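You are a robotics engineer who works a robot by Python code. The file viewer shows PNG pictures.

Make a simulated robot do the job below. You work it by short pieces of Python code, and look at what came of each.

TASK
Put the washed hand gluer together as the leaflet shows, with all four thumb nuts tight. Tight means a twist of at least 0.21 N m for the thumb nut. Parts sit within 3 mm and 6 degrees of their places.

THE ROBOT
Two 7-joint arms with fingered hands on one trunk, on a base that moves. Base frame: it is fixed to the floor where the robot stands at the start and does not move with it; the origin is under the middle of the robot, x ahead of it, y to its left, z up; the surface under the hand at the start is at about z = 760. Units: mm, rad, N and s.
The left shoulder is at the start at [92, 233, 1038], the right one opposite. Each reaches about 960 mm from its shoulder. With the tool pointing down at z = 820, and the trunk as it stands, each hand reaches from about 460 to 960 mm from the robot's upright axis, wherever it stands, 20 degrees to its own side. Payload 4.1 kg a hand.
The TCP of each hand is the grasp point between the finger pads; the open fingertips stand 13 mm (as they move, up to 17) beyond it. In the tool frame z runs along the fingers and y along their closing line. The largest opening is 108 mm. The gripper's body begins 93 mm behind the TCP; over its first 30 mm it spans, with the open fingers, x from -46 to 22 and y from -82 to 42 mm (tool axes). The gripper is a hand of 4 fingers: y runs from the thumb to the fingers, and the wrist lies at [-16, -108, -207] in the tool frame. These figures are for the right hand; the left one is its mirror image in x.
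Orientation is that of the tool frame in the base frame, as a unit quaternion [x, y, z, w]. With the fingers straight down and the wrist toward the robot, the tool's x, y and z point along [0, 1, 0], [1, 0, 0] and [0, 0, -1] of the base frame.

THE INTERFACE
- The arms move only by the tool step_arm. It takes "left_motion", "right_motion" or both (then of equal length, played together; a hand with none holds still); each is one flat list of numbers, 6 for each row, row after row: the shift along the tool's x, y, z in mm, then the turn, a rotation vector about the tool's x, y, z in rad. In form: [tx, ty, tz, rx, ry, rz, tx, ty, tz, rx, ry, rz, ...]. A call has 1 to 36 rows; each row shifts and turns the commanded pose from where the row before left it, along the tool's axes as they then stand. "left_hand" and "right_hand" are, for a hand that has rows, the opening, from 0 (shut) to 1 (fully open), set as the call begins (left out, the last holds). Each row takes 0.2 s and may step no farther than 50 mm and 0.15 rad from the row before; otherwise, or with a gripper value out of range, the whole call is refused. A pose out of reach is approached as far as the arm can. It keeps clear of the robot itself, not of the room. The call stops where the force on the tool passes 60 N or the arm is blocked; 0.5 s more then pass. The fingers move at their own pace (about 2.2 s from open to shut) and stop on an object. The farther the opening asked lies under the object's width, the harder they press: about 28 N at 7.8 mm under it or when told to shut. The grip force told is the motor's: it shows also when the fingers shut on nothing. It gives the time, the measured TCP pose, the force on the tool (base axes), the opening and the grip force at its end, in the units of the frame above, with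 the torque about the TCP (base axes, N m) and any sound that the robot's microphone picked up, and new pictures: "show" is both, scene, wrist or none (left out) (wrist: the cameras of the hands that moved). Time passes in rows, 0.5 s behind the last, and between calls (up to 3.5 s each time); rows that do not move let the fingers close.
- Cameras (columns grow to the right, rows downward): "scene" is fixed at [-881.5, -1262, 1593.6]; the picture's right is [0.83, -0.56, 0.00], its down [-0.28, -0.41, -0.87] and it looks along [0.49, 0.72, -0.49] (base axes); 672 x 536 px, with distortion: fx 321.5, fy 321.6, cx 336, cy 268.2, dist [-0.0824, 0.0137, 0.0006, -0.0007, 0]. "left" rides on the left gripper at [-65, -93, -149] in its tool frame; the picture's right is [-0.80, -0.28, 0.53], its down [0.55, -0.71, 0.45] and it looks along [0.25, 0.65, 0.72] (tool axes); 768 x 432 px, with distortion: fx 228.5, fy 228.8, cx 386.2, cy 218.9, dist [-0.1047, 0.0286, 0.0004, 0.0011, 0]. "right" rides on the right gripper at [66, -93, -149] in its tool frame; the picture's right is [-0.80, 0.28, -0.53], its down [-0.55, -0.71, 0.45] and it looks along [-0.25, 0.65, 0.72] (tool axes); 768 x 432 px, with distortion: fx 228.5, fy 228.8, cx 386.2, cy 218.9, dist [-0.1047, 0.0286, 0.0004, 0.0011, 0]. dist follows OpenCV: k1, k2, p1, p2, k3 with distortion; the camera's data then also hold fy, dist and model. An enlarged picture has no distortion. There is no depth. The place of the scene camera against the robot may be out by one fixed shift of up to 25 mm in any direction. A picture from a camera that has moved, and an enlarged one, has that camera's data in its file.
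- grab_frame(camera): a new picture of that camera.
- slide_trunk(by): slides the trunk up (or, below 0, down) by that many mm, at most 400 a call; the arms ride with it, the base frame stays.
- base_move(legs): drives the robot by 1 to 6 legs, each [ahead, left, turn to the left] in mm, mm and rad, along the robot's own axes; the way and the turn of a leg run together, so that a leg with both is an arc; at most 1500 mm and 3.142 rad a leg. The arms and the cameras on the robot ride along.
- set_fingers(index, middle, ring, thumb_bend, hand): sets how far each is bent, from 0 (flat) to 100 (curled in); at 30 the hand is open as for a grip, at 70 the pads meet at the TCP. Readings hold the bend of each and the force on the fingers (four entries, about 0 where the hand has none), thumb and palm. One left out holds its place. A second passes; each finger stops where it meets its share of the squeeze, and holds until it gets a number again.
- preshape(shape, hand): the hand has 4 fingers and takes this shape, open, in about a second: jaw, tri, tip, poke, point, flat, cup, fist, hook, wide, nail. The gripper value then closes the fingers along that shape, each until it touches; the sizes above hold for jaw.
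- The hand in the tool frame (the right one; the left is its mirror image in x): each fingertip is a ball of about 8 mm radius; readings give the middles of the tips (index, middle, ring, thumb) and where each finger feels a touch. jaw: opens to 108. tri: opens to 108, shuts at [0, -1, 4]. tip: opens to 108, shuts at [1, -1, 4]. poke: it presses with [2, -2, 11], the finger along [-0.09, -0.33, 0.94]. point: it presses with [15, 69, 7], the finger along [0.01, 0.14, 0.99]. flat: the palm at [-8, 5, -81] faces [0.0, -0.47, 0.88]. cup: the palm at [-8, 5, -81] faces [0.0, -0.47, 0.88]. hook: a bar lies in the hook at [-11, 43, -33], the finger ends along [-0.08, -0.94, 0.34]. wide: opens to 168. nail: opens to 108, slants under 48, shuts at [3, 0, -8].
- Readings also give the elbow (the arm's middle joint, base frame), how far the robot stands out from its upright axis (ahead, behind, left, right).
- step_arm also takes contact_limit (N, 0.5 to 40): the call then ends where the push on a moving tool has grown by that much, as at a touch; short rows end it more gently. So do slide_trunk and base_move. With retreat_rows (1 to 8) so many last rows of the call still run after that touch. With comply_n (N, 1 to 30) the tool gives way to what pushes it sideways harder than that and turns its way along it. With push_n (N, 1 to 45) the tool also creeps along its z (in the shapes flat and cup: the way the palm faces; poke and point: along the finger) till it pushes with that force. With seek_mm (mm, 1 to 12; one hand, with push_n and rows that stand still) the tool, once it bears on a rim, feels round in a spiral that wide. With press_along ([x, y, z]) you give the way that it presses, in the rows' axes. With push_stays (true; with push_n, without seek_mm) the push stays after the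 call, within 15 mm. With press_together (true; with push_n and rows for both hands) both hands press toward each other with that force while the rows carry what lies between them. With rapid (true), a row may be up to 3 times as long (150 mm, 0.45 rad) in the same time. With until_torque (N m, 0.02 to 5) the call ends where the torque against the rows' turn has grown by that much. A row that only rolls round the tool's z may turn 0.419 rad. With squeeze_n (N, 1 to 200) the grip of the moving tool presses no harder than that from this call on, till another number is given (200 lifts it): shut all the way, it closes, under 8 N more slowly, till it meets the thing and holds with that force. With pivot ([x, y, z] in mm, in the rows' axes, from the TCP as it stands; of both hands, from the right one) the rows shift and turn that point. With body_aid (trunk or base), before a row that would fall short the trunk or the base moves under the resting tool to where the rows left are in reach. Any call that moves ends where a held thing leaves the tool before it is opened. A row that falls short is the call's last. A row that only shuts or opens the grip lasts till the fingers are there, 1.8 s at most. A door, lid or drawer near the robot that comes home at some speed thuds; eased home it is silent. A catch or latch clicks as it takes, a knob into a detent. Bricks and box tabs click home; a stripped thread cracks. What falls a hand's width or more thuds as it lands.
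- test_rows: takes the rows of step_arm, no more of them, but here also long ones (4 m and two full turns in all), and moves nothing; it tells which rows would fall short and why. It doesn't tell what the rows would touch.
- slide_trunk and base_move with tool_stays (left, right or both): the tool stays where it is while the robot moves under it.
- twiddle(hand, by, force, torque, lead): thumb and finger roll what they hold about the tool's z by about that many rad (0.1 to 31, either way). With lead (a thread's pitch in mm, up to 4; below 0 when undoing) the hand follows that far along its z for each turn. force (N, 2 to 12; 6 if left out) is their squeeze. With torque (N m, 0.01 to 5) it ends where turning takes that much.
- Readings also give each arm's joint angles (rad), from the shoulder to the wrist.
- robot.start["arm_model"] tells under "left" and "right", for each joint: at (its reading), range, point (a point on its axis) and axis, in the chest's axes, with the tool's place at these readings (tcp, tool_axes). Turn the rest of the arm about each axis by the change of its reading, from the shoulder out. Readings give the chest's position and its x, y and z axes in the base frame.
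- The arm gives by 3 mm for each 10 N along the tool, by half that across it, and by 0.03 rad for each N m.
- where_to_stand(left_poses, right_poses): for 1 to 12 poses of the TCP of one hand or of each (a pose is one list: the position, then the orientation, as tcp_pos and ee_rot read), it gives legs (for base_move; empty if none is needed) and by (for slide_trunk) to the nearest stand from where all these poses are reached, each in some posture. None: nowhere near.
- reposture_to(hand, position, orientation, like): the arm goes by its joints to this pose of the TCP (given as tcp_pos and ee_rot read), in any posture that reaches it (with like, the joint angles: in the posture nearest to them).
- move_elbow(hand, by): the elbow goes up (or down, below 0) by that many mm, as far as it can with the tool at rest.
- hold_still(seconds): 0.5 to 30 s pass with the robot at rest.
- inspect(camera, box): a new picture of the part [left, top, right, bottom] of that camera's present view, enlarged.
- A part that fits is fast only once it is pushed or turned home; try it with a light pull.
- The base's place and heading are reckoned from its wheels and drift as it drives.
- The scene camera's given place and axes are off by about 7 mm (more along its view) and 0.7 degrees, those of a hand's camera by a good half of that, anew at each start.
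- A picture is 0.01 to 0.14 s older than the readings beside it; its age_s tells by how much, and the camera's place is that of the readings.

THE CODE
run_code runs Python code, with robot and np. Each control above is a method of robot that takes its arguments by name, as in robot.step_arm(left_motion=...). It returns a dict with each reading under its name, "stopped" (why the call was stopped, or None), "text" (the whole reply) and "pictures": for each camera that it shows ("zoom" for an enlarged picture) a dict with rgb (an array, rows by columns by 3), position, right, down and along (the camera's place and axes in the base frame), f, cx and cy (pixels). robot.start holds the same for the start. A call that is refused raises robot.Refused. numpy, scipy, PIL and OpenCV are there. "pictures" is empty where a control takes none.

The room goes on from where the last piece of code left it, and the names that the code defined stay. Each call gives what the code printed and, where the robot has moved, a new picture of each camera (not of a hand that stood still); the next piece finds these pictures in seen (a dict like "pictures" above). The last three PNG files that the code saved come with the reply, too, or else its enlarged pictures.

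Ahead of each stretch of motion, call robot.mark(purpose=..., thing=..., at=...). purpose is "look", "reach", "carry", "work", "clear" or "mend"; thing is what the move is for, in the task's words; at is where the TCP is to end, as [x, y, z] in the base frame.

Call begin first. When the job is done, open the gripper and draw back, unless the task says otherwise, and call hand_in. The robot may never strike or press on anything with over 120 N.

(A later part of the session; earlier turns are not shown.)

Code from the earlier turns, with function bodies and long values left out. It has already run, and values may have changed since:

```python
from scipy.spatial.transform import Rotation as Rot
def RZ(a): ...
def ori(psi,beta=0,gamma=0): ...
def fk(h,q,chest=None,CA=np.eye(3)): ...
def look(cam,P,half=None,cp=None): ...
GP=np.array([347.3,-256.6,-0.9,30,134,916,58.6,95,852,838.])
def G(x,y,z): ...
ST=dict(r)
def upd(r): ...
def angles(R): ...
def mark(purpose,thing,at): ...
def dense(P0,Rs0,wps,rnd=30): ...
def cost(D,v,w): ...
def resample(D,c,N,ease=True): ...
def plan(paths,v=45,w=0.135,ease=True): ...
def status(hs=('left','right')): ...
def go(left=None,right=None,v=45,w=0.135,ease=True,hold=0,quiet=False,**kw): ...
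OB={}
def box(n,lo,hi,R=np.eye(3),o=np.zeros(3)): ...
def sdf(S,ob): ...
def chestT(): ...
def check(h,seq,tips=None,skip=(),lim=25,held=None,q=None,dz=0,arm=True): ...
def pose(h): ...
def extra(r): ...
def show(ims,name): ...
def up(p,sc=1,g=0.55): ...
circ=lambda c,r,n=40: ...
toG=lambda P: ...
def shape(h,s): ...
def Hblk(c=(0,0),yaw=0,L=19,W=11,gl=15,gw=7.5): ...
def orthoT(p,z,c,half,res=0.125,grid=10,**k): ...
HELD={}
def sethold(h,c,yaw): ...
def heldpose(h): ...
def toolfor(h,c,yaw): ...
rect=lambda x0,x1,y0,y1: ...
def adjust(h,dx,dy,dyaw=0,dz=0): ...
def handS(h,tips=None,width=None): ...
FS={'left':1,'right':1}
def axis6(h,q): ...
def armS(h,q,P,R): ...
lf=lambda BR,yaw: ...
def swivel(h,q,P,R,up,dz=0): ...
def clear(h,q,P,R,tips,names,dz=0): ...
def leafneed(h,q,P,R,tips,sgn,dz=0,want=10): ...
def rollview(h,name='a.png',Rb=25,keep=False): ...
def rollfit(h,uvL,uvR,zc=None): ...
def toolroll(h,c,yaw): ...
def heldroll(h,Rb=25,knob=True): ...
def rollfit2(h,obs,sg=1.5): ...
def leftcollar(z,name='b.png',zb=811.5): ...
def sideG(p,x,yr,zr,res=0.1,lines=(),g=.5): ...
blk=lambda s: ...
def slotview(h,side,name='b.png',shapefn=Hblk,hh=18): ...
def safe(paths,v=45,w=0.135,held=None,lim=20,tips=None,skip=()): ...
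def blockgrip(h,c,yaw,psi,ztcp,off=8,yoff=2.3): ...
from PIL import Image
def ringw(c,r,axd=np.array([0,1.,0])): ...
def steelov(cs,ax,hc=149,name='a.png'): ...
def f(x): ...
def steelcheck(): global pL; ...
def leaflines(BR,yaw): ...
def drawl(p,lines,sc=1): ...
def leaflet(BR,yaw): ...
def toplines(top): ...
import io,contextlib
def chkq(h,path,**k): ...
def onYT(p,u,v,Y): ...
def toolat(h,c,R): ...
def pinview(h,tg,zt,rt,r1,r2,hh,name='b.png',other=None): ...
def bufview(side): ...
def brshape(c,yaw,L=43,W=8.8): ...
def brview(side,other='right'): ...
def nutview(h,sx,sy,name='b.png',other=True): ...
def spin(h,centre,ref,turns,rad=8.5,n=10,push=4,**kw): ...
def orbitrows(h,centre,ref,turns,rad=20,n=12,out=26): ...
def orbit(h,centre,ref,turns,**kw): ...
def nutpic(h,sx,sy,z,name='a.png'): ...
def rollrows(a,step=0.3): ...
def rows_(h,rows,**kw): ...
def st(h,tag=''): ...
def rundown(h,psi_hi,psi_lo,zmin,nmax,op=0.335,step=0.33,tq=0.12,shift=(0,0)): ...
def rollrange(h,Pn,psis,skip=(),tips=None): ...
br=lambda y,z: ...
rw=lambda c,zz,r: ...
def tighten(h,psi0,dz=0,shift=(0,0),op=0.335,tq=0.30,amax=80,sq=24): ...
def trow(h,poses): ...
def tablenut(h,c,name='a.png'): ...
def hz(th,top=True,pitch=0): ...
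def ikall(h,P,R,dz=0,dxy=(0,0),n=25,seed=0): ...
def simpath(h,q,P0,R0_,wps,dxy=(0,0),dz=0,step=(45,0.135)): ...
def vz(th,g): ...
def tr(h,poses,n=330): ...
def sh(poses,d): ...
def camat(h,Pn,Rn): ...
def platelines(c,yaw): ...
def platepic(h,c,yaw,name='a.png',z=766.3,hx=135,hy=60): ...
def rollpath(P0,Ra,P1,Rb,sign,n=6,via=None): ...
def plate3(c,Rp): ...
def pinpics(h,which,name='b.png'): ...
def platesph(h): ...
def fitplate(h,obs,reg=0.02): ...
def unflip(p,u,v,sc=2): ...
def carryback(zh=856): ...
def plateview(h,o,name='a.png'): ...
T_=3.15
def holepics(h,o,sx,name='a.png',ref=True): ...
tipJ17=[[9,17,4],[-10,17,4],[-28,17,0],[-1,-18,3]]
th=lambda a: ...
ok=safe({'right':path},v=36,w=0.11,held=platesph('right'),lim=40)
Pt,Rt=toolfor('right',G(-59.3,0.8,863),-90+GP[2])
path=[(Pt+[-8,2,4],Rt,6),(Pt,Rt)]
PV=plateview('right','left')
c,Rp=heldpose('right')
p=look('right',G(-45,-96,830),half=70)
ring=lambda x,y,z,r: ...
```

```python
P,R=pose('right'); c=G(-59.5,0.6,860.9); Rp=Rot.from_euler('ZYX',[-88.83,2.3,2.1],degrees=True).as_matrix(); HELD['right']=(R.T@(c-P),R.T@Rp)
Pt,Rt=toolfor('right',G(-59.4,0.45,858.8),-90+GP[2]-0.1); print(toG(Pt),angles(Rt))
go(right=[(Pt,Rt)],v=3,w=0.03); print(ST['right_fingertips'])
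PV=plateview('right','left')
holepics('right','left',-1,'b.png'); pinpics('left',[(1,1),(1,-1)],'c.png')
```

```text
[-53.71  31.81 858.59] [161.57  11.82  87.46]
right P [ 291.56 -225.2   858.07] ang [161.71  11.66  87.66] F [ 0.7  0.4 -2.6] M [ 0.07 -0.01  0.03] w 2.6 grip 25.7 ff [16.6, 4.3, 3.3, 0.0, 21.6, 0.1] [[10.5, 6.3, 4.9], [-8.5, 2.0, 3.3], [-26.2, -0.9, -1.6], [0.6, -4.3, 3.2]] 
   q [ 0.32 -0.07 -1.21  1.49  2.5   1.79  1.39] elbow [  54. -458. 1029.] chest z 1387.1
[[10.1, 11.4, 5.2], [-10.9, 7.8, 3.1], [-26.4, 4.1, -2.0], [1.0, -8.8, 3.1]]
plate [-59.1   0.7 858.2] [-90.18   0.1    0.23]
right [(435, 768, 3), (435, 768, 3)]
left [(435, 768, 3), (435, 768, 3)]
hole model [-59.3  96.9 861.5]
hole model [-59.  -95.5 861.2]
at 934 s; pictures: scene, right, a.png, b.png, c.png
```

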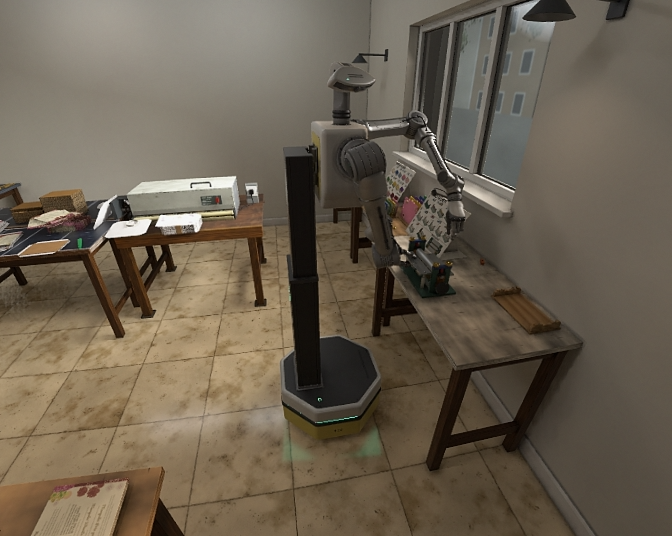

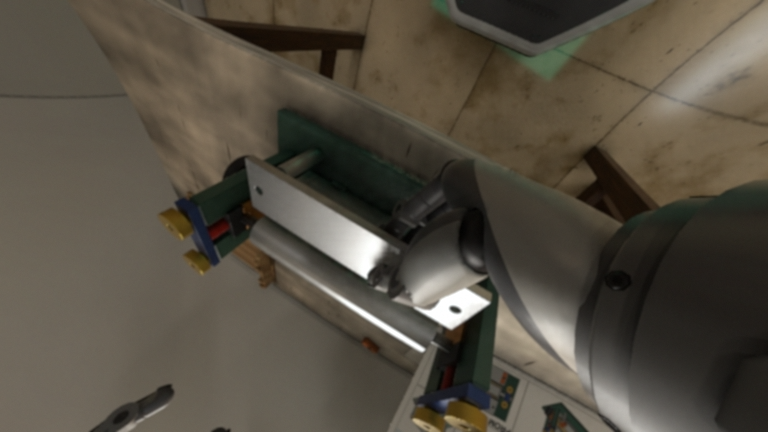

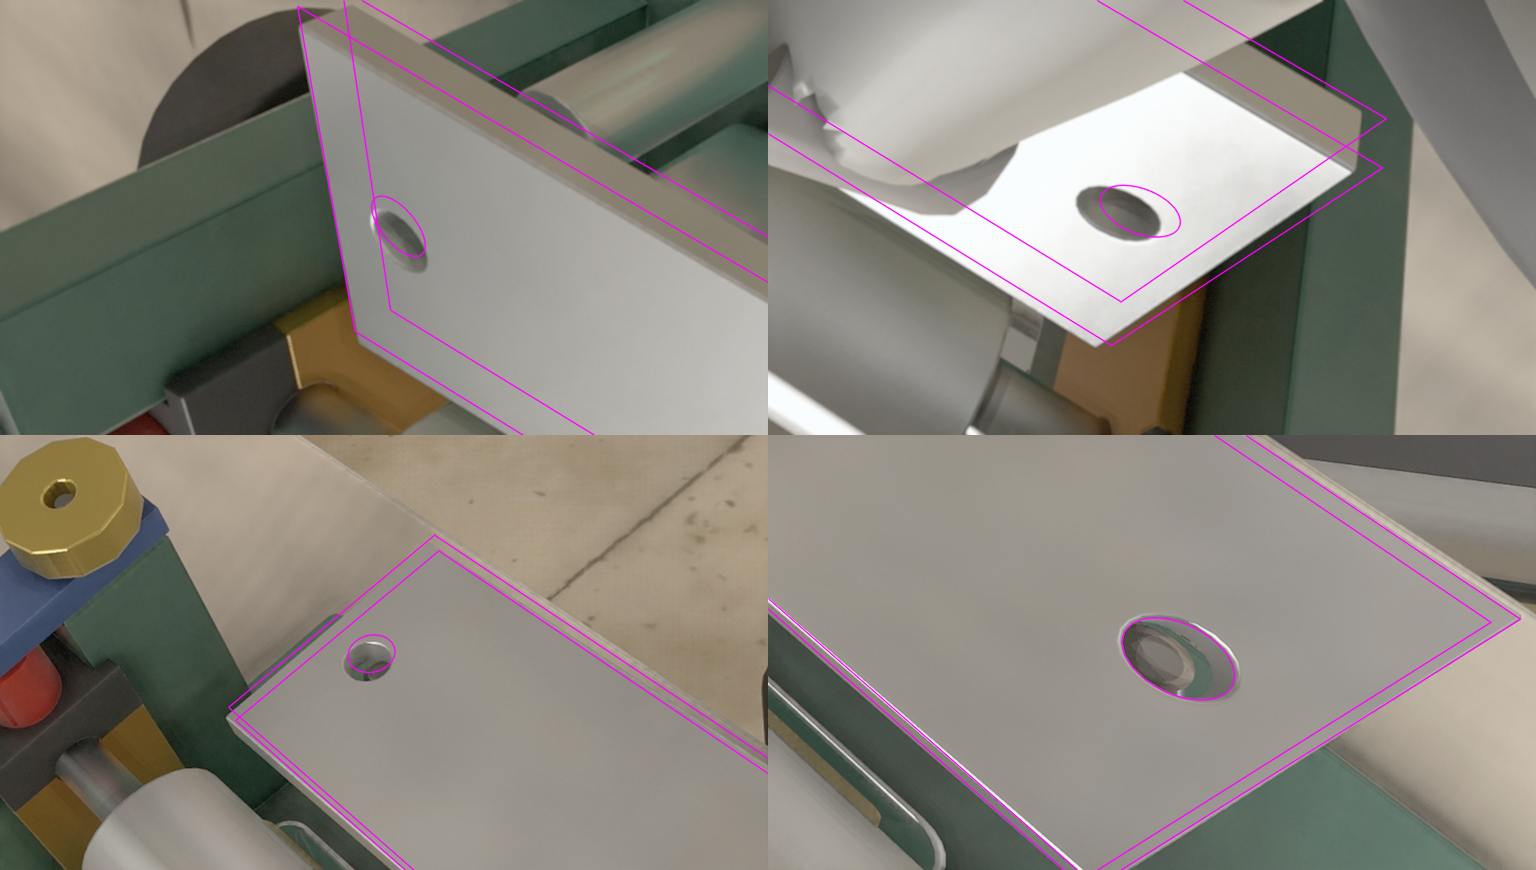

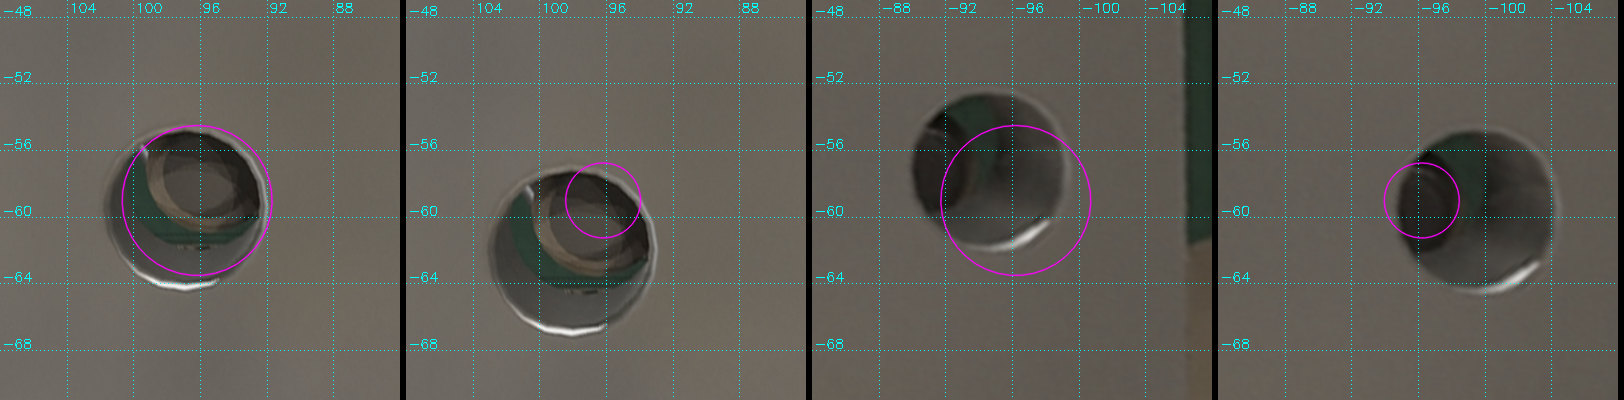

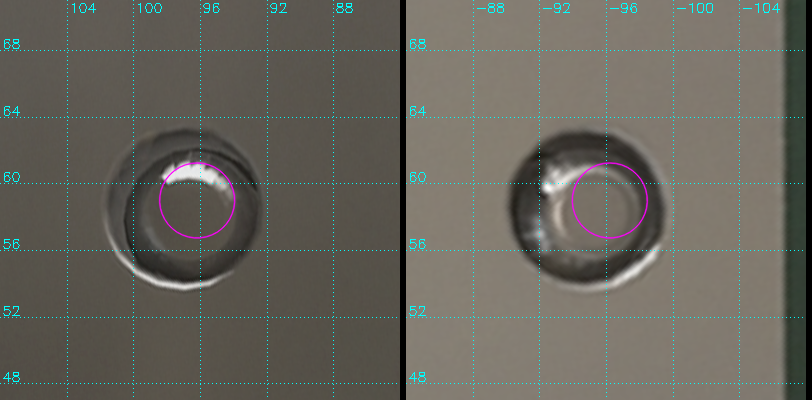

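```python
Pa,Ra=adjust('right',-1.15,-0.45,-0.58)
r=go(right=[(Pa+[0,0,-0.8],Ra,0),(Pa+[0,0,-24],Ra)],v=2.4,w=0.006,contact_limit=4)
print(ST['right_fingertips']); PV=plateview('right','left')
```

```text
STOPPED stopped in row 14 (right hand): the force on the tool changed by as much as was asked; the commanded pose now lies on the row's line, as far along as the tool got
  >> stopped in row 14 (right hand): the force on the tool changed by as much as was asked; the commanded pose now lies on the row's line, as far along as the tool got
right P [ 289.52 -225.13  836.39] ang [161.28  11.6   87.57] F [ 0.04 -0.63 -1.1 ] M [ 0.01 -0.01  0.01] w 2.2 grip 25.7 ff [16.0, 3.4, 3.3, 0.0, 21.7, 0.1] [[8.8, 4.7, 3.6], [-9.2, 1.8, 3.3], [-26.4, -1.5, -3.0], [0.6, -4.4, 2.3]] 
   q [ 0.3  -0.08 -1.21  1.41  2.5   1.74  1.44] elbow [  48. -449. 1028.] chest z 1385.8
[[7.9, 10.3, 4.9], [-10.6, 6.2, 4.9], [-26.4, 4.1, -2.0], [0.6, -9.7, 3.2]]
plate [-61.4   0.8 836.5] [-90.63   0.18   0.17]
right [(435, 768, 3), (435, 768, 3)]
left [(435, 768, 3), (435, 768, 3)]
at 938 s; pictures: scene, right, a.png
```

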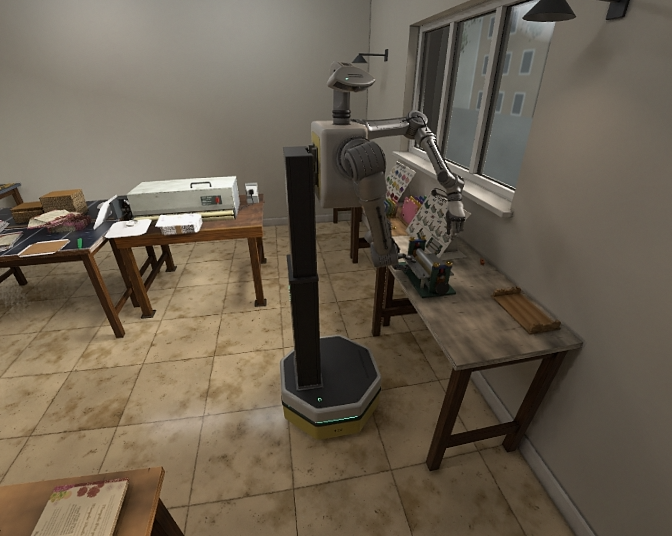

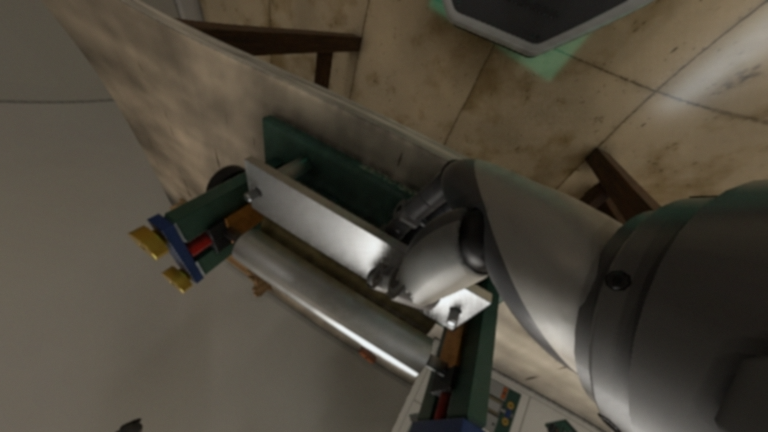

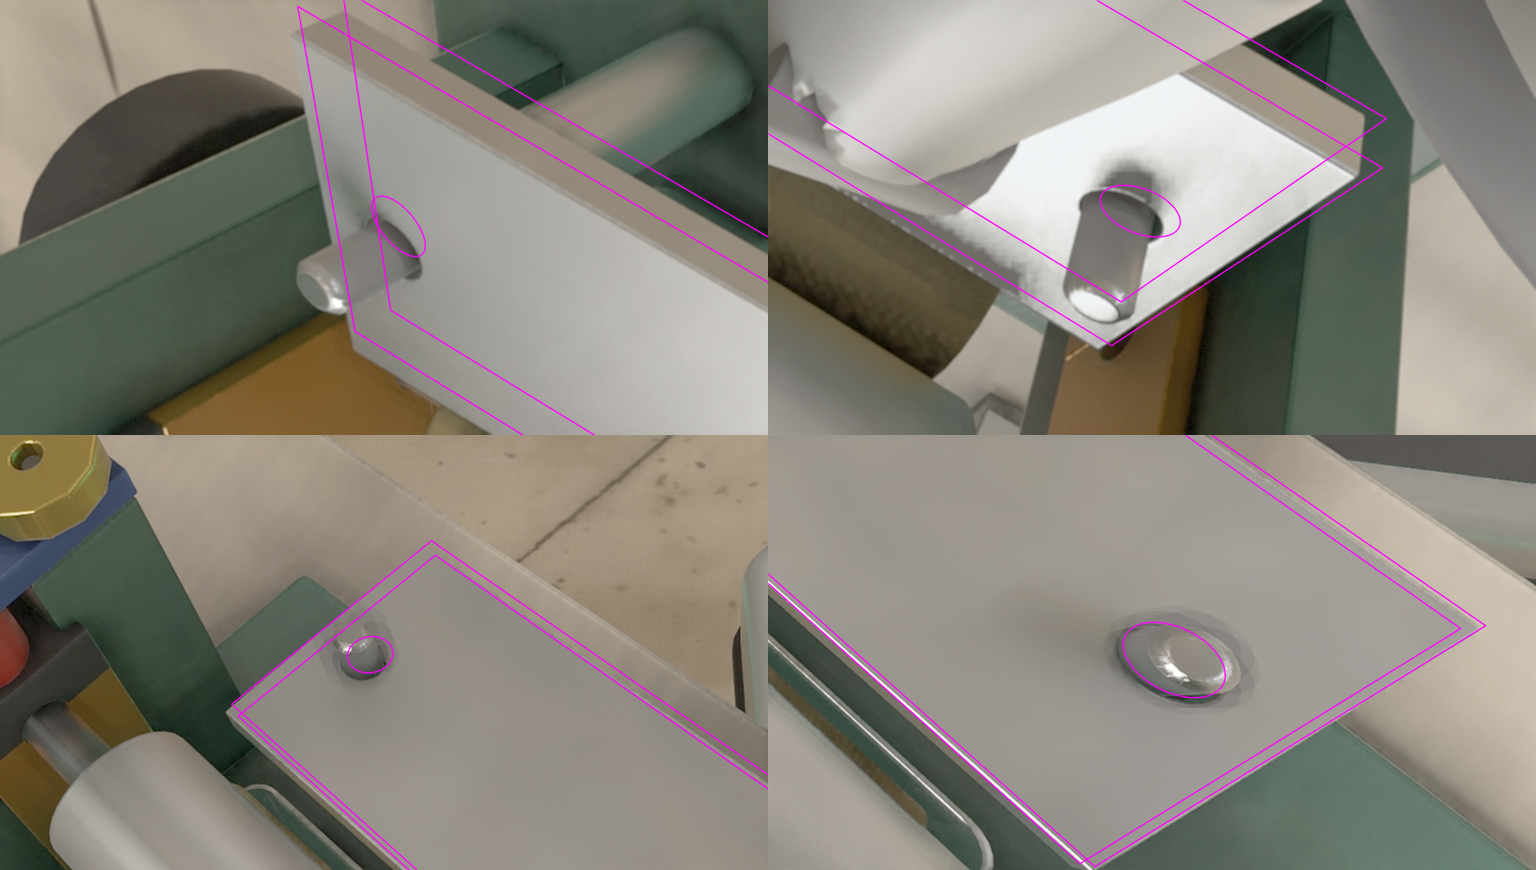

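```python
box('plateF',(-86.75,-108,833),(-31.25,108,839.3),RZ(GP[2]),G(0,0,0))
tipG=[[0.6,14,4.6],[-9.5,-4,-60],[-27,-6,-70],[-0.5,-14.5,3]]; tipG2=[[0.6,23,4.3],[-9.5,-4,-51],[-27,-7,-60],[-1.5,-23,3]]
def static(h,Pn,Rn,tips,lim=14,skip=()):
    b=io.StringIO()
    with contextlib.redirect_stdout(b): check(h,[(np.array(Pn,float),Rn)],tips=tips,lim=lim,skip=skip,arm=False)
    return b.getvalue().split('near:')[1].strip()
for sy,nm in((1,'FL'),(-1,'FR')):
    for be in(0,8,16,24):
        print(nm,be,static('left',G(-59,96.2*sy,854.8),ori(-90,be),tipG2,skip=('pinFL','pinFR','plateF')))
```

```text
FL 0 {'postFL': (-0.1, 0, (3, -40, -44)), 'studFL': (6.4, 0, (3, -41, -70)), 'steel': (3.3, 0, (29, 23, -26)), 'bridgeL': (-2.3, 0, (3, -43, -55)), 'nutFL': (-4.2, 0, (3, -41, -70)), 'other arm': (3, 0)}
FL 8 {'postFL': (4.0, 0, (2, -34, -21)), 'steel': (8.3, 0, (29, 23, -26)), 'bridgeL': (5.2, 0, (3, -43, -55)), 'nutFL': (4.9, 0, (3, -43, -55)), 'other arm': (2, 0)}
FL 16 {'postFL': (6.1, 0, (2, -27, -4)), 'steel': (13.7, 0, (29, 23, -26)), 'bridgeL': (12.0, 0, (3, -40, -44)), 'nutFL': (11.9, 0, (27, -7, -60)), 'other arm': (0, 0)}
FL 24 {'postFL': (6.6, 0, (1, -23, 5)), 'other arm': (-2, 0)}
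FR 0 {'postFR': (-1.7, 0, (11, 25, -42)), 'studFR': (0.1, 0, (33, 25, -60)), 'steel': (6.1, 0, (28, 6, -29)), 'blkR': (3.3, 0, (29, 23, -26)), 'bufR': (9.7, 0, (31, 24, -47)), 'bridgeR': (-4.8, 0, (32, 25, -54)), 'nutFR': (-10.9, 0, (33, 25, -60)), 'other arm': (44, 0)}
FR 8 {'postFR': (-1.5, 0, (31, 24, -40)), 'studFR': (0.3, 0, (33, 25, -60)), 'steel': (11.7, 0, (28, 6, -29)), 'blkR': (8.1, 0, (29, 23, -26)), 'bridgeR': (-4.4, 0, (31, 24, -47)), 'nutFR': (-11.0, 0, (33, 25, -60)), 'other arm': (23, 0)}
FR 16 {'postFR': (-0.9, 0, (30, 23, -33)), 'studFR': (4.3, 0, (32, 24, -47)), 'blkR': (13.4, 0, (29, 23, -26)), 'bridgeR': (-4.2, 0, (32, 24, -47)), 'nutFR': (-10.2, 0, (32, 25, -54)), 'other arm': (7, 0)}
FR 24 {'postFR': (-0.7, 0, (30, 23, -33)), 'studFR': (7.1, 0, (29, 23, -26)), 'bridgeR': (-2.6, 0, (30, 23, -33)), 'nutFR': (-4.9, 0, (32, 24, -47)), 'other arm': (-2, 0)}
at 938 s; pictures: none, as the robot has not moved
```

```python
PLn,RLn=pose('left')
for dz in(-180,-230):
  for be in(16,24):
    Rg2=ori(-26.3,be); Pg2=np.array([726,-167.2,775.5])
    wp=[([545,-260,1040],ori(-45,be))]
    seqA=plan({'left':wp})[1]['left']
    b=io.StringIO()
    with contextlib.redirect_stdout(b): qa=check('left',seqA,tips=tipG2,lim=40)
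    D=dense(np.array([545,-260,1040.+dz]),ori(-45,be),[(Pg2+[-25,-25,45],Rg2),(Pg2,Rg2)]); c_=cost(D,20,0.1); seqB=resample(D,c_,int(np.ceil(c_[-1])),False)
    print(dz,be,b.getvalue().replace('\n',' ')); check('left',seqB,tips=tipG2,lim=40,q=qa,dz=dz,skip=('gd2','table'))
    print('    ',tr('left',[(np.array([545,-260,1040.]),ori(-45,be)),(Pg2+[-25,-25,45-dz],Rg2),(Pg2+[0,0,-dz],Rg2)]))
P,R=pose('right'); zf=R[:,2].copy(); zf[2]=0; zf/=np.linalg.norm(zf)
p1=[(P-68*zf,R)]; p2=[([200,-330,880],hz(5),40),([185,-560,1010],hz(45))]
print(tr('right',[(a[0],a[1]) for a in p1+p2])); safe({'right':[(p1[0][0],R,8)]+p2},v=20,tips=tipJ17,lim=22)
```

```text
-180 16 left rows 10 ik err 132.1 end q [ 2.16 -0.04 -2.57  1.67  2.86  0.39 -0.17]     near: {} 
left rows 12 ik err 211.7 end q [ 1.51  0.19 -2.57  0.76  1.57 -0.19  0.91] 
   near: {'leaflet': (11.7, 11, (16, -108, -207)), 'wall': (1.0, 11, (33, 24, -95))}
     every row is in reach 
-180 24 left rows 10 ik err 211.6 end q [ 2.26 -0.24 -2.57  1.75  2.86  0.51 -0.1 ]     near: {} 
left rows 12 ik err 326.0 end q [ 1.75 -0.07 -2.57  0.9   2.63 -0.07  0.39] 
   near: {'wall': (5.2, 11, (29, 23, -26)), 'leaflet': (27.7, 11, (36, -101, -201))}
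     every row is in reach 
-230 16 left rows 10 ik err 132.1 end q [ 2.16 -0.04 -2.57  1.67  2.86  0.39 -0.17]     near: {} 
left rows 12 ik err 197.0 end q [ 1.63  0.26 -2.57  0.94  1.43 -0.19  1.06] 
   near: {'leaflet': (11.6, 10, (37, -100, -207)), 'wall': (1.0, 11, (33, 24, -95))}
     every row is in reach 
-230 24 left rows 10 ik err 211.6 end q [ 2.26 -0.24 -2.57  1.75  2.86  0.51 -0.1 ]     near: {} 
left rows 12 ik err 301.9 end q [ 1.88 -0.05 -2.57  1.02  2.74 -0.06  0.28] 
   near: {'wall': (5.2, 11, (29, 23, -26)), 'leaflet': (27.1, 11, (36, -101, -200))}
     every row is in reach 
right hand would fall short: row 1 (row 1: the arm would meet the robot's body; short by 8.0 mm and 0.0 rad; another posture of the arm reaches the last pose; with body_aid the robot looks for a place from which the rows are in reach) 
right rows 25 ik err 0.5 end q [ 0.06  1.63 -1.12  2.49  2.42  0.35  1.61] 
   near: {'gbase': (11.4, 0, (-32, 40, -37)), 'pinFL': (18.0, 0, (-30, 34, -23)), 'trough': (18.7, 0, (-28, 17, 1)), 'glue': (20.3, 0, (-28, 17, 1)), 'plateF': (3.2, 1, (9, 17, 5))}
TEST: right hand would fall short: row 4 (row 4: the arm would meet the robot's body; short by 8.0 mm and 0.0 rad; another posture of the arm reaches the last pose; with body_aid the robot looks for a place from which the rows are in reach)
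right fingertips at the last pose, as now bent (base frame): [[-37.0, -593.0, 1000.0], [-45.0, -576.0, 1003.0], [-57.0, -563.0, 1006.0], [-42.0, -587.0, 1020.0]]
at 938 s; pictures: scene
```

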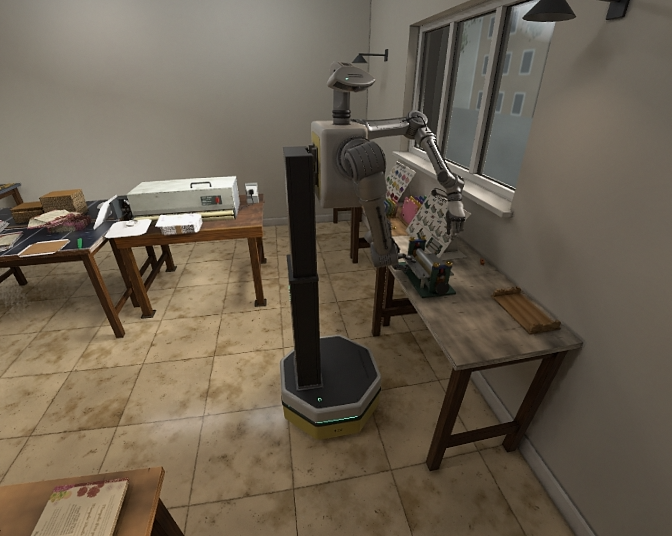

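```python
P,R=pose('right'); HELD.pop('right',None)
p1=[(P+[-34,-8,-1],RZ(6)@R,12),(P+[-66,-45,-1],RZ(16)@R,14)]; p2=[([203,-380,880],hz(18),50),([185,-560,1020],hz(45))]
ok=safe({'right':p1+p2},v=12,tips=[[9,19,4],[-10,19,4],[-28,19,0],[-1,-20,3]],lim=20) and safe({'right':[(a[0],a[1]) for a in p1]},v=15)
if ok:
    mark('clear','table plate',p2[-1][0])
    r=rows_('right',[[0.]*6]*2,right_hand=0.24); st('right')
    go(right=p1,v=16)
    c=G(-59,0,836.15); p=look('right',c,half=135); Image.fromarray(drawl(p,plate3(c,RZ(90+GP[2])),2)[::-1,::-1]).save('a.png')
    if safe({'right':p2}): go(right=p2)
```

```text
right rows 38 ik err 0.4 end q [-0.01  1.64 -1.02  2.51  2.48  0.33  1.57] 
   near: {'gbase': (9.7, 0, (-32, 41, -38)), 'trough': (15.9, 0, (-28, 19, 2)), 'glue': (18.2, 0, (-28, 19, 2)), 'plateF': (5.2, 0, (9, 19, 6))}
right rows 8 ik err 0.5 end q [ 0.1   0.18 -1.28  1.79  2.39  1.58  1.24] 
   near: {'gbase': (18.2, 0, (-31, 32, -36)), 'pinFL': (19.7, 0, (-29, 24, -23)), 'glue': (17.9, 0, (-11, 6, 6)), 'plateF': (-3.3, 0, (-11, 6, 6))}
 t 939.1 G [-55.   31.7 837.9] ang [161.3  11.5  87.5] F [0.6, -1.2, -0.4] M [0.01, -0.01, 0.04] w 27.8 g 0.1  
right P [ 221.85 -269.72  834.47] ang [177.01  11.54  87.41] F [-0.38  0.39 -0.3 ] M [ 0.02 -0.02 -0.01] w 28.5 grip 0.1 ff [0.0, 0.0, 0.0, 0.0, 0.0, 0.0]  
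   q [ 0.13  0.18 -1.32  1.78  2.4   1.61  1.27] elbow [ -16. -555. 1010.] chest z 1387.3
right rows 10 ik err 1.8 end q [ 0.1   1.65 -1.17  2.51  2.4   0.36  1.63] 
   near: {}
right P [ 185.53 -561.36 1019.26] ang [-135.05    0.34   90.15] F [ 0.19 -0.46  0.1 ] M [ 0.05 -0.01  0.  ] w 28.5 grip 0.1 ff [0.1, 0.0, 0.0, 0.0, 0.0, 0.0]  
   q [ 0.02  1.66 -1.06  2.53  2.46  0.35  1.58] elbow [ -57. -902. 1388.] chest z 1381.2
at 944 s; pictures: scene, right, a.png
```

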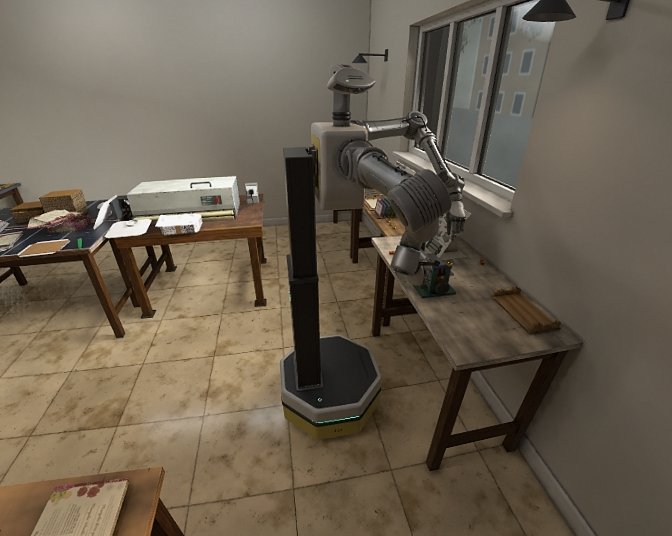

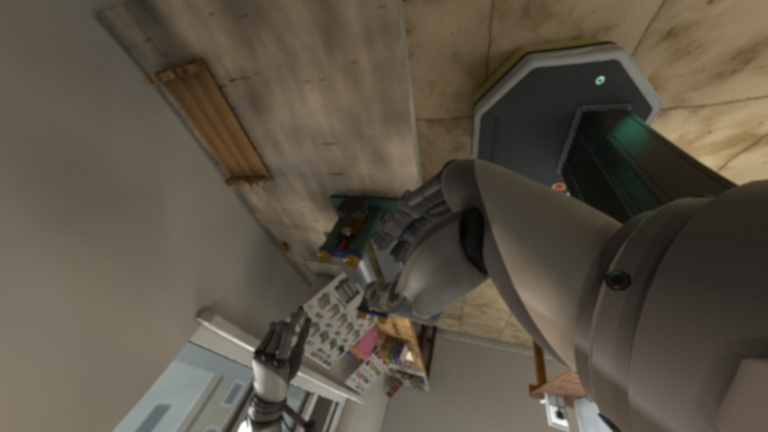

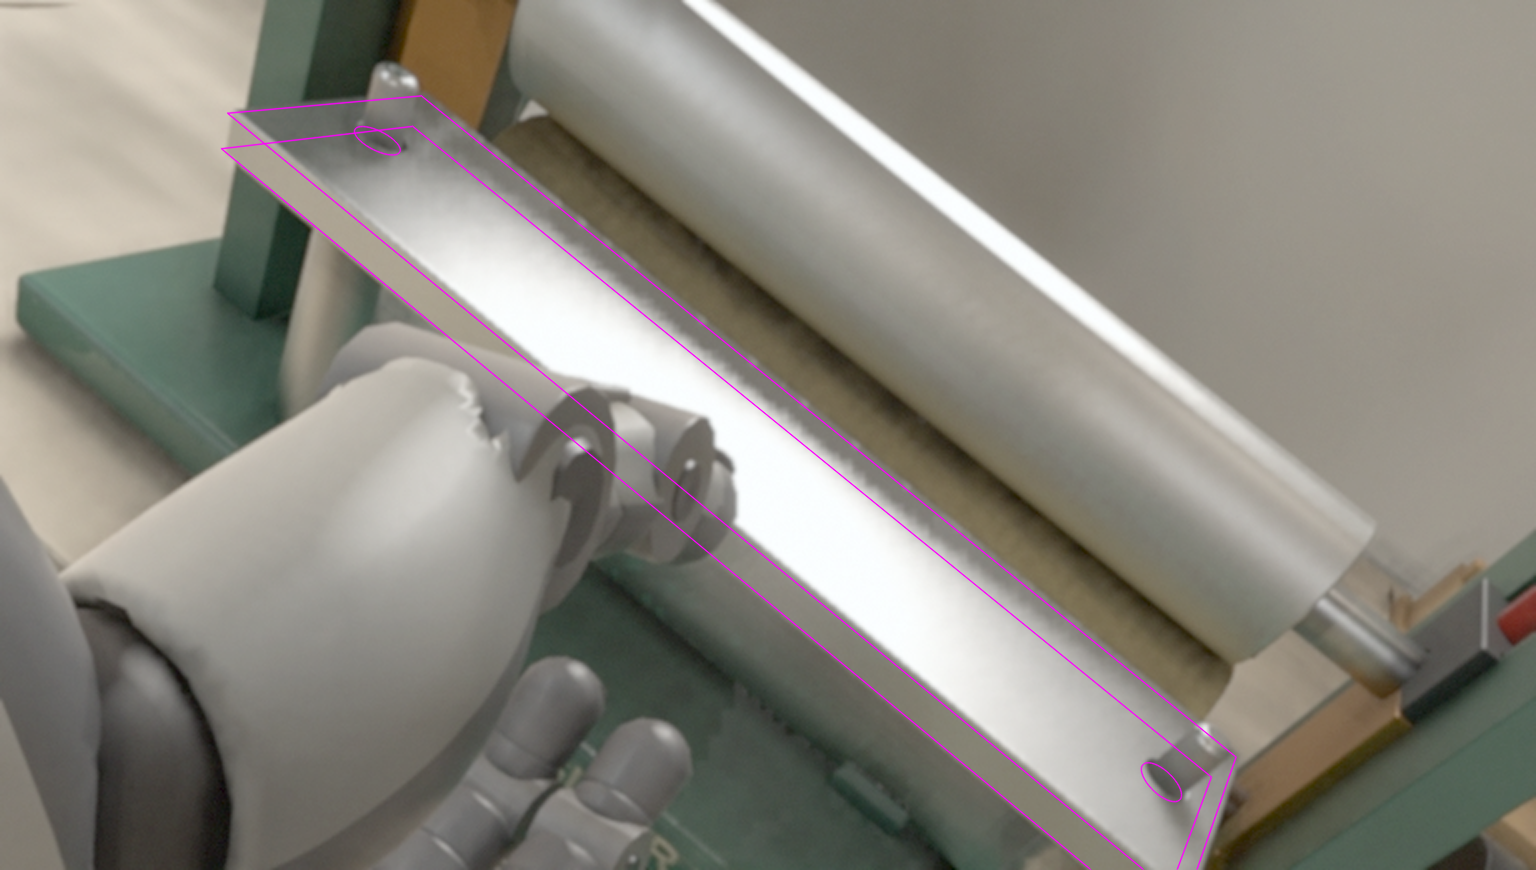

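```python
Pg2=np.array([726,-167.2,775.5])
mark('reach','orange guide',Pg2)
r=upd(robot.slide_trunk(by=-205,tool_stays='left')); print(r['stopped']); extra(r); status(['left','right'])
Rg2=ori(-26.3,24,-6); ax=np.array([np.cos(np.radians(63.7)),np.sin(np.radians(63.7)),0]); Pg2=np.array([726,-167.2,775.5])-10*ax
path=[([540,-275,930],ori(-55,16,-3),70),(Pg2+[-30,-28,50],Rg2,25),(Pg2+[-5,-6,24],Rg2)]
safe({'left':path},tips=tipG2,lim=45,skip=('table',))
print(chkq('left',path+[(Pg2,Rg2)],tips=tipG2,lim=45,skip=('table','gd2'))); print(tr('left',[(a[0],a[1]) for a in path]+[(Pg2,Rg2)]))
```

```text
None
left P [ 412.9  -300.86 1012.07] ang [-100.02    0.06    0.14] F [ 0.58 -0.09 -0.5 ] M [-0.01  0.04 -0.01] w 41.1 grip 0.0 ff [0.0, 0.0, 0.0, 0.0, 0.0, 0.0]  
   q [ 1.89  0.82 -1.71  1.88  2.32 -0.66 -0.68] elbow [ 281.   78. 1348.] chest z 1174.6
right P [ 184.94 -561.95  814.38] ang [-134.87    0.17   90.05] F [-0.46 -0.73 -0.1 ] M [-0.01 -0.02  0.  ] w 28.5 grip 0.1 ff [0.0, 0.0, 0.0, 0.0, 0.0, 0.1]  
   q [ 0.02  1.66 -1.06  2.53  2.47  0.35  1.58] elbow [ -55. -900. 1186.] chest z 1174.6
left rows 14 ik err 315.9 end q [ 1.97 -0.1  -2.57  1.21  2.86  0.22 -0.03] 
   near: {'leaflet': (29.8, 13, (35, -102, -198)), 'wall': (17.6, 13, (29, 23, -26)), 'gd2': (15.6, 13, (1, -23, 5))}
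left rows 14 ik err 319.2 end q [ 1.9  -0.1  -2.57  1.13  2.86  0.21 -0.07]     near: {'wall': (12.6, 13, (29, 23, -26)), 'leaflet': (21.1, 13, (35, -103, -198))} 
every row is in reach
at 947 s; pictures: scene, right
```

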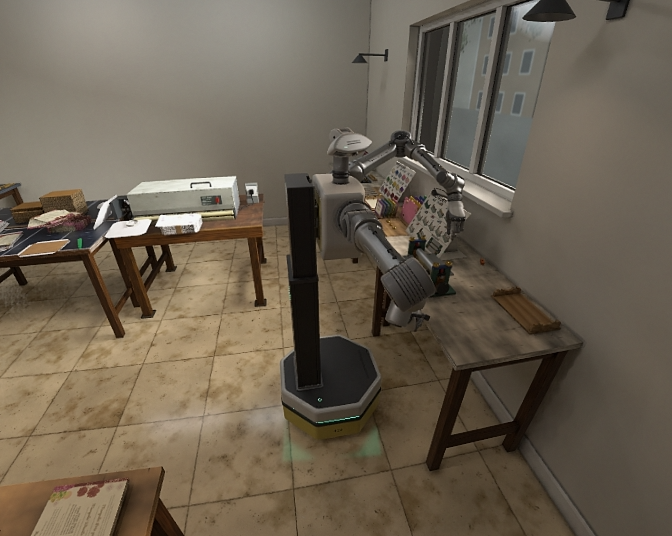

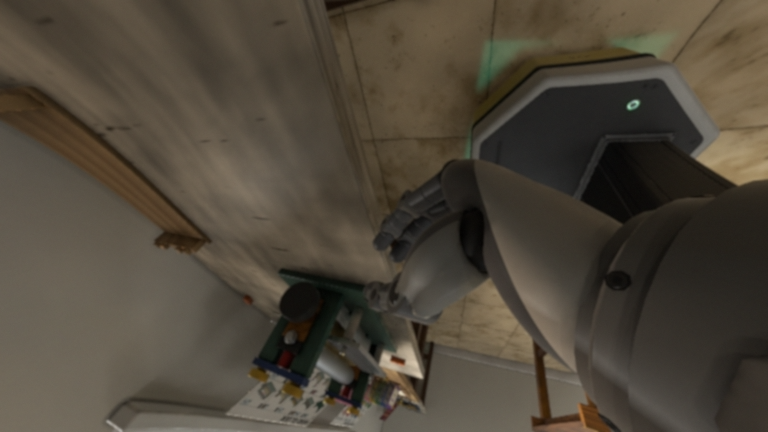

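```python
for be,psi in((24,-26.3),(32,-26.3)):
  Rq=ori(psi,be,-6)
  for m,q in ikall('left',Pg2,Rq,n=14)[:9]:
    S=armS('left',q,Pg2,Rq); d=sdf(S,OB['leaflet']); ch,CA=chestT(); pts=fk('left',q,ch,CA)[2]
    print(be,m,q,'elbow',pts[3].round(),'axis6',(axis6('left',q)*FS['left']).round(2),'leaflet',d.min().round(),'sill',sdf(S,OB['sill']).min().round())
W=Pg2+Rg2@[16,-108,-207]; print(W, OB['leaflet'][0]+OB['leaflet'][2]@(OB['leaflet'][1]*[0,-1,1]))
```

```text
24 0.48 [ 0.91  0.08 -0.48  0.82  0.04 -0.85  0.08] elbow [255. -75. 958.] axis6 [-0.45 -0.77 -0.46] leaflet 21.0 sill 107.0
24 0.4 [ 0.9  -0.   -0.28  0.79 -0.08 -0.84 -0.04] elbow [248. -99. 954.] axis6 [-0.38 -0.84 -0.38] leaflet 20.0 sill 109.0
24 0.14 [ 1.54 -0.26  2.41  0.6  -1.81 -0.26 -0.78] elbow [ 284. -214. 1108.] axis6 [ 0.1  -0.98  0.15] leaflet 17.0 sill 118.0
24 0.13 [ 1.54 -0.27  2.38  0.6  -1.78 -0.27 -0.79] elbow [ 282. -216. 1108.] axis6 [ 0.09 -0.98  0.16] leaflet 17.0 sill 118.0
24 0.11 [ 1.27  0.39 -1.34  0.65 -2.26  0.6  -2.89] elbow [ 318.   -9. 1089.] axis6 [0.52 0.65 0.55] leaflet -3.0 sill 77.0
24 0.1 [ 1.25  0.38 -1.3   0.65 -2.29  0.61 -2.9 ] elbow [ 316.  -11. 1081.] axis6 [0.53 0.65 0.54] leaflet -4.0 sill 77.0
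24 0.1 [ 1.07 -0.3   0.73  0.67 -0.66 -0.69 -0.51] elbow [ 245. -193.  996.] axis6 [-0.1  -0.99 -0.05] leaflet 17.0 sill 118.0
24 0.04 [ 1.3  -0.36  1.49  0.62 -1.1  -0.52 -0.72] elbow [ 259. -221. 1048.] axis6 [ 0.05 -0.99  0.11] leaflet 17.0 sill 120.0
24 0.01 [ 1.    0.25 -0.44  0.74 -2.83  0.8   3.  ] elbow [ 283.  -20. 1001.] axis6 [0.33 0.89 0.31] leaflet -14.0 sill 100.0
32 0.71 [ 1.31  0.38 -1.86  0.96  0.51 -0.69  1.05] elbow [ 318.  -13. 1088.] axis6 [-0.62  0.18 -0.76] leaflet 54.0 sill 115.0
32 0.26 [ 1.29  0.36 -1.39  0.69 -2.46  0.68 -2.74] elbow [ 320.  -23. 1091.] axis6 [0.54 0.45 0.71] leaflet 36.0 sill 85.0
32 0.09 [ 1.01 -0.31  0.59  0.66 -0.8  -0.63 -0.37] elbow [ 234. -194.  981.] axis6 [-0.18 -0.94 -0.28] leaflet 41.0 sill 129.0
32 0.02 [ 1.51 -0.38  2.38  0.94  2.69  0.21  0.95] elbow [ 258. -248. 1088.] axis6 [-0.62  0.09 -0.78] leaflet 60.0 sill 115.0
[ 577.29 -176.83  959.76] [ 632.44  -92.27 1024.13]
at 947 s; pictures: none, as the robot has not moved
```

```python
Rg2=ori(-26.3,28,-6)
path=[([540,-285,930],ori(-58,14,-3),70),(Pg2+[-42,-42,52],Rg2)]
if safe({'left':path},tips=tipG2,lim=45,skip=('table',)):
    go(left=path,left_hand=0.29,hold=1)
    print(chkq('left',[(Pg2+[-6,-8,22],Rg2),(Pg2,Rg2)],tips=tipG2,lim=45,skip=('table','gd2')))
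    def gdlines(c,yaw):
        Q=RZ(yaw)[:2,:2]; f=lambda pts:[np.array(c[:2])+Q@np.array(p_) for p_ in pts]
        return [f(rect(-22,22,-8,8)),f(circ((0,0),4.5))]
    p=look('left',[726,-167,770],half=70)
    show([orthoT(p,775.3,(726,-167),32,0.1,5,lines=gdlines((726,-167.2),63.7)),up(p,1.4)],'a.png')
```

```text
left rows 12 ik err 368.0 end q [ 2.19 -0.29 -2.57  1.5   2.86  0.34  0.12] 
   near: {}
left P [ 680.55 -218.38  827.21] ang [-26.02  27.85  -6.16] F [0.34 1.01 0.6 ] M [-0.02  0.04  0.02] w 31.0 grip 0.0 ff [0.1, 0.0, 0.0, 0.0, 0.0, 0.0]  
   q [ 1.12  0.42 -1.3   1.24  0.35 -1.03  0.74] elbow [ 300.   18. 1043.] chest z 1177.6
left rows 4 ik err 0.4 end q [ 1.1   0.35 -1.32  0.92  0.37 -0.78  0.67]     near: {'nutBL': (18.0, 3, (34, -281, -237)), 'wall': (13.6, 3, (-2, 32, -14)), 'studBL': (28.1, 3, (34, -281, -237)), 'bridgeL': (31.3, 3, (34, -281, -237)), 'leaflet': (43.8, 3, (16, -108, -207)), 'postBL': (40.3, 3, (34, -281, -237))}
at 952 s; pictures: scene, right, left, a.png
```

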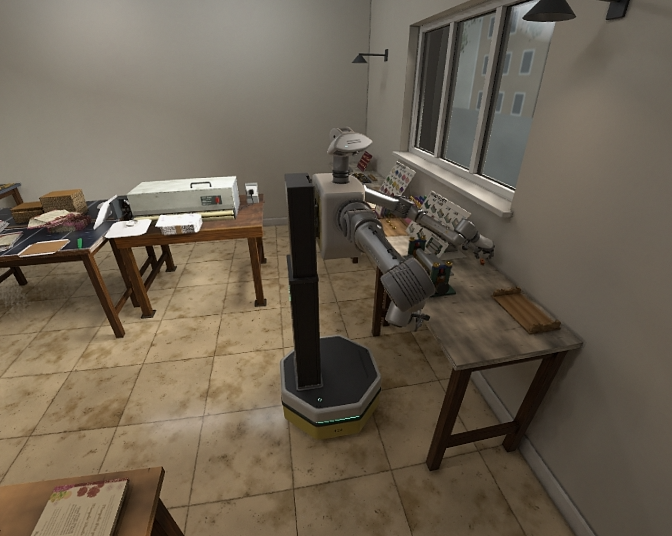

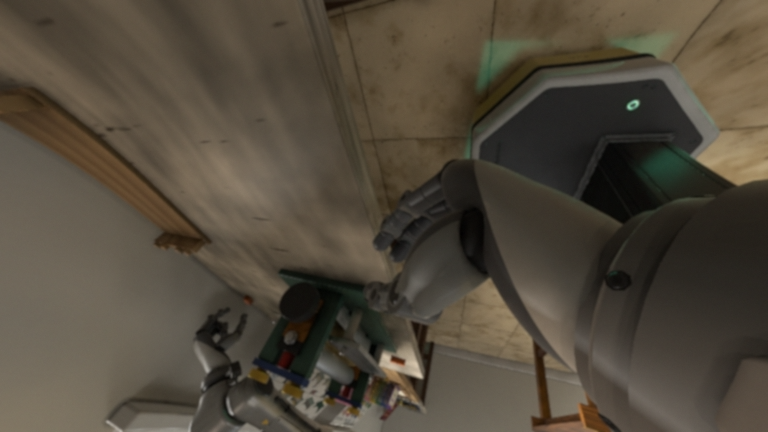

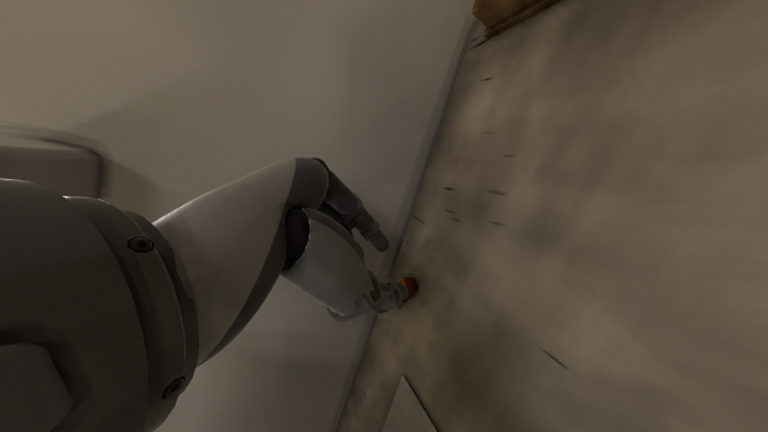

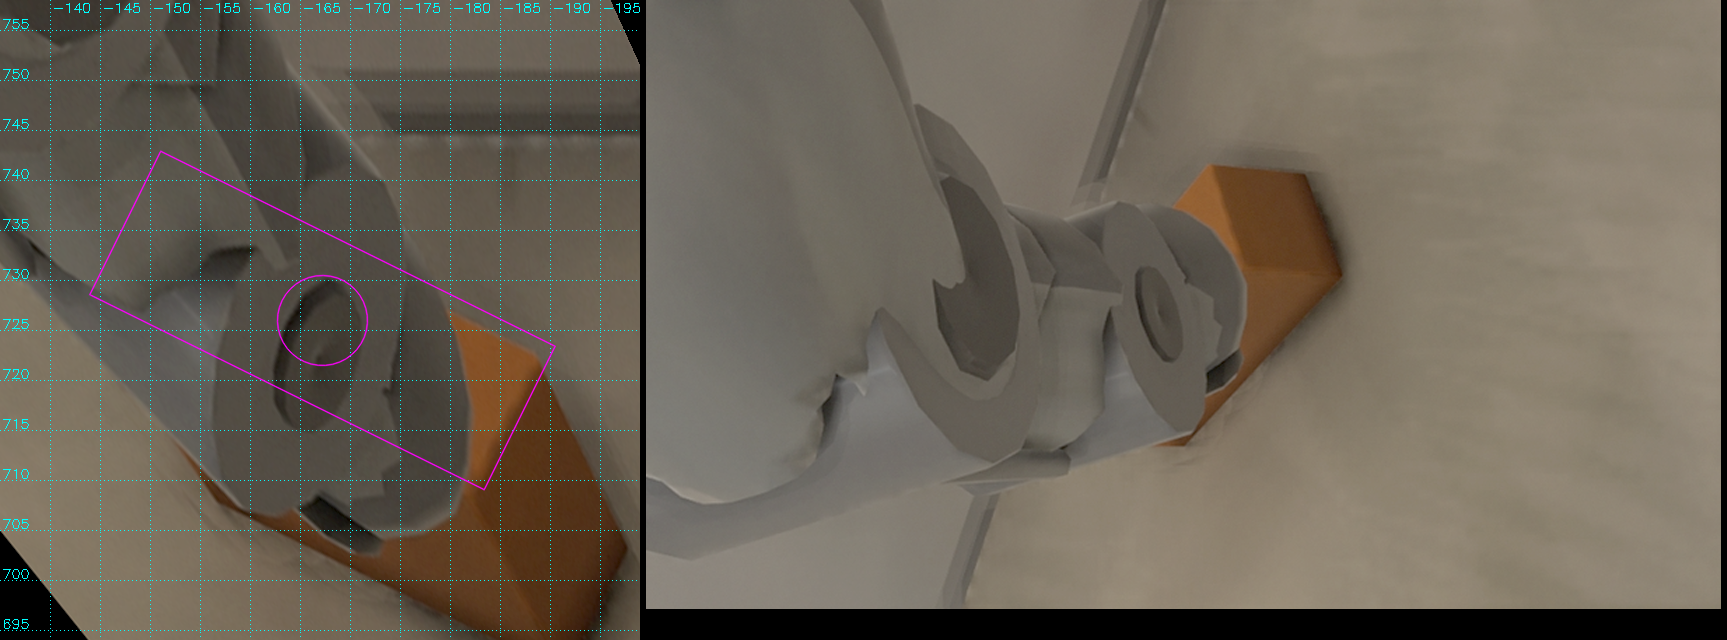

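```python
r=upd(robot.move_elbow(hand='left',by=55)); print(r['stopped']); status(['left'])
gc=np.array([725.5,-166.2,775.5]); Pg2=gc-10*ax
path=[(Pg2+[-8,-8,34],Rg2,12),(Pg2+[0,0,19],Rg2)]
print(chkq('left',path+[(Pg2,Rg2)],tips=tipG2,lim=45,skip=('table','gd2')))
if safe({'left':path},v=20,tips=tipG2,lim=30,skip=('table',)):
    go(left=path,v=20,hold=1); print(ST['left_fingertips'])
    p=look('left',[726,-167,772],half=60)
    show([orthoT(p,775.3,(726,-167),32,0.1,5,lines=gdlines(gc,63.7)),up(p,1.4)],'a.png')
    print(chkq('left',[(Pg2,Rg2)],tips=tipG2,lim=45,skip=('table','gd2')))
```

```text
None
left P [ 680.94 -218.07  826.04] ang [-25.95  27.98  -6.27] F [-0.04  0.09 -0.1 ] M [ 0.05  0.02 -0.01] w 31.0 grip 0.2 ff [0.0, 0.1, 0.0, 0.0, 0.1, 0.0]  
   q [ 1.29  0.48 -1.62  1.27  0.47 -0.93  0.99] elbow [ 317.   24. 1101.] chest z 1177.1
left rows 4 ik err 0.3 end q [ 1.22  0.4  -1.63  0.97  0.48 -0.71  0.89]     near: {'wall': (14.1, 3, (-2, 32, -14)), 'leaflet': (42.9, 3, (16, -108, -207)), 'nutBL': (38.5, 3, (38, -250, -235))} 
left rows 6 ik err 0.4 end q [ 1.24  0.43 -1.61  1.02  0.5  -0.74  0.87] 
   near: {'wall': (14.1, 5, (-2, 32, -14)), 'gd2': (11.6, 5, (1, -23, 5))}
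left P [ 721.37 -175.52  794.22] ang [-26.62  27.87  -5.72] F [ 0.91  0.16 -0.7 ] M [ 0.04 -0.01  0.03] w 31.0 grip 0.0 ff [0.0, 0.0, 0.0, 0.0, 0.0, 0.1]  
   q [ 1.25  0.44 -1.63  1.03  0.51 -0.74  0.89] elbow [ 313.   15. 1078.] chest z 1177.1
[[-0.8, 23.5, 3.5], [9.0, -3.7, -51.3], [26.6, -7.8, -60.3], [1.9, -24.0, 2.9]]
left rows 3 ik err 0.2 end q [ 1.21  0.4  -1.61  0.96  0.48 -0.71  0.88]     near: {'leaflet': (42.9, 2, (16, -108, -207)), 'wall': (13.9, 0, (-2, 32, -14)), 'nutBL': (37.9, 2, (37, -250, -234))}
at 954 s; pictures: scene, left, a.png
```

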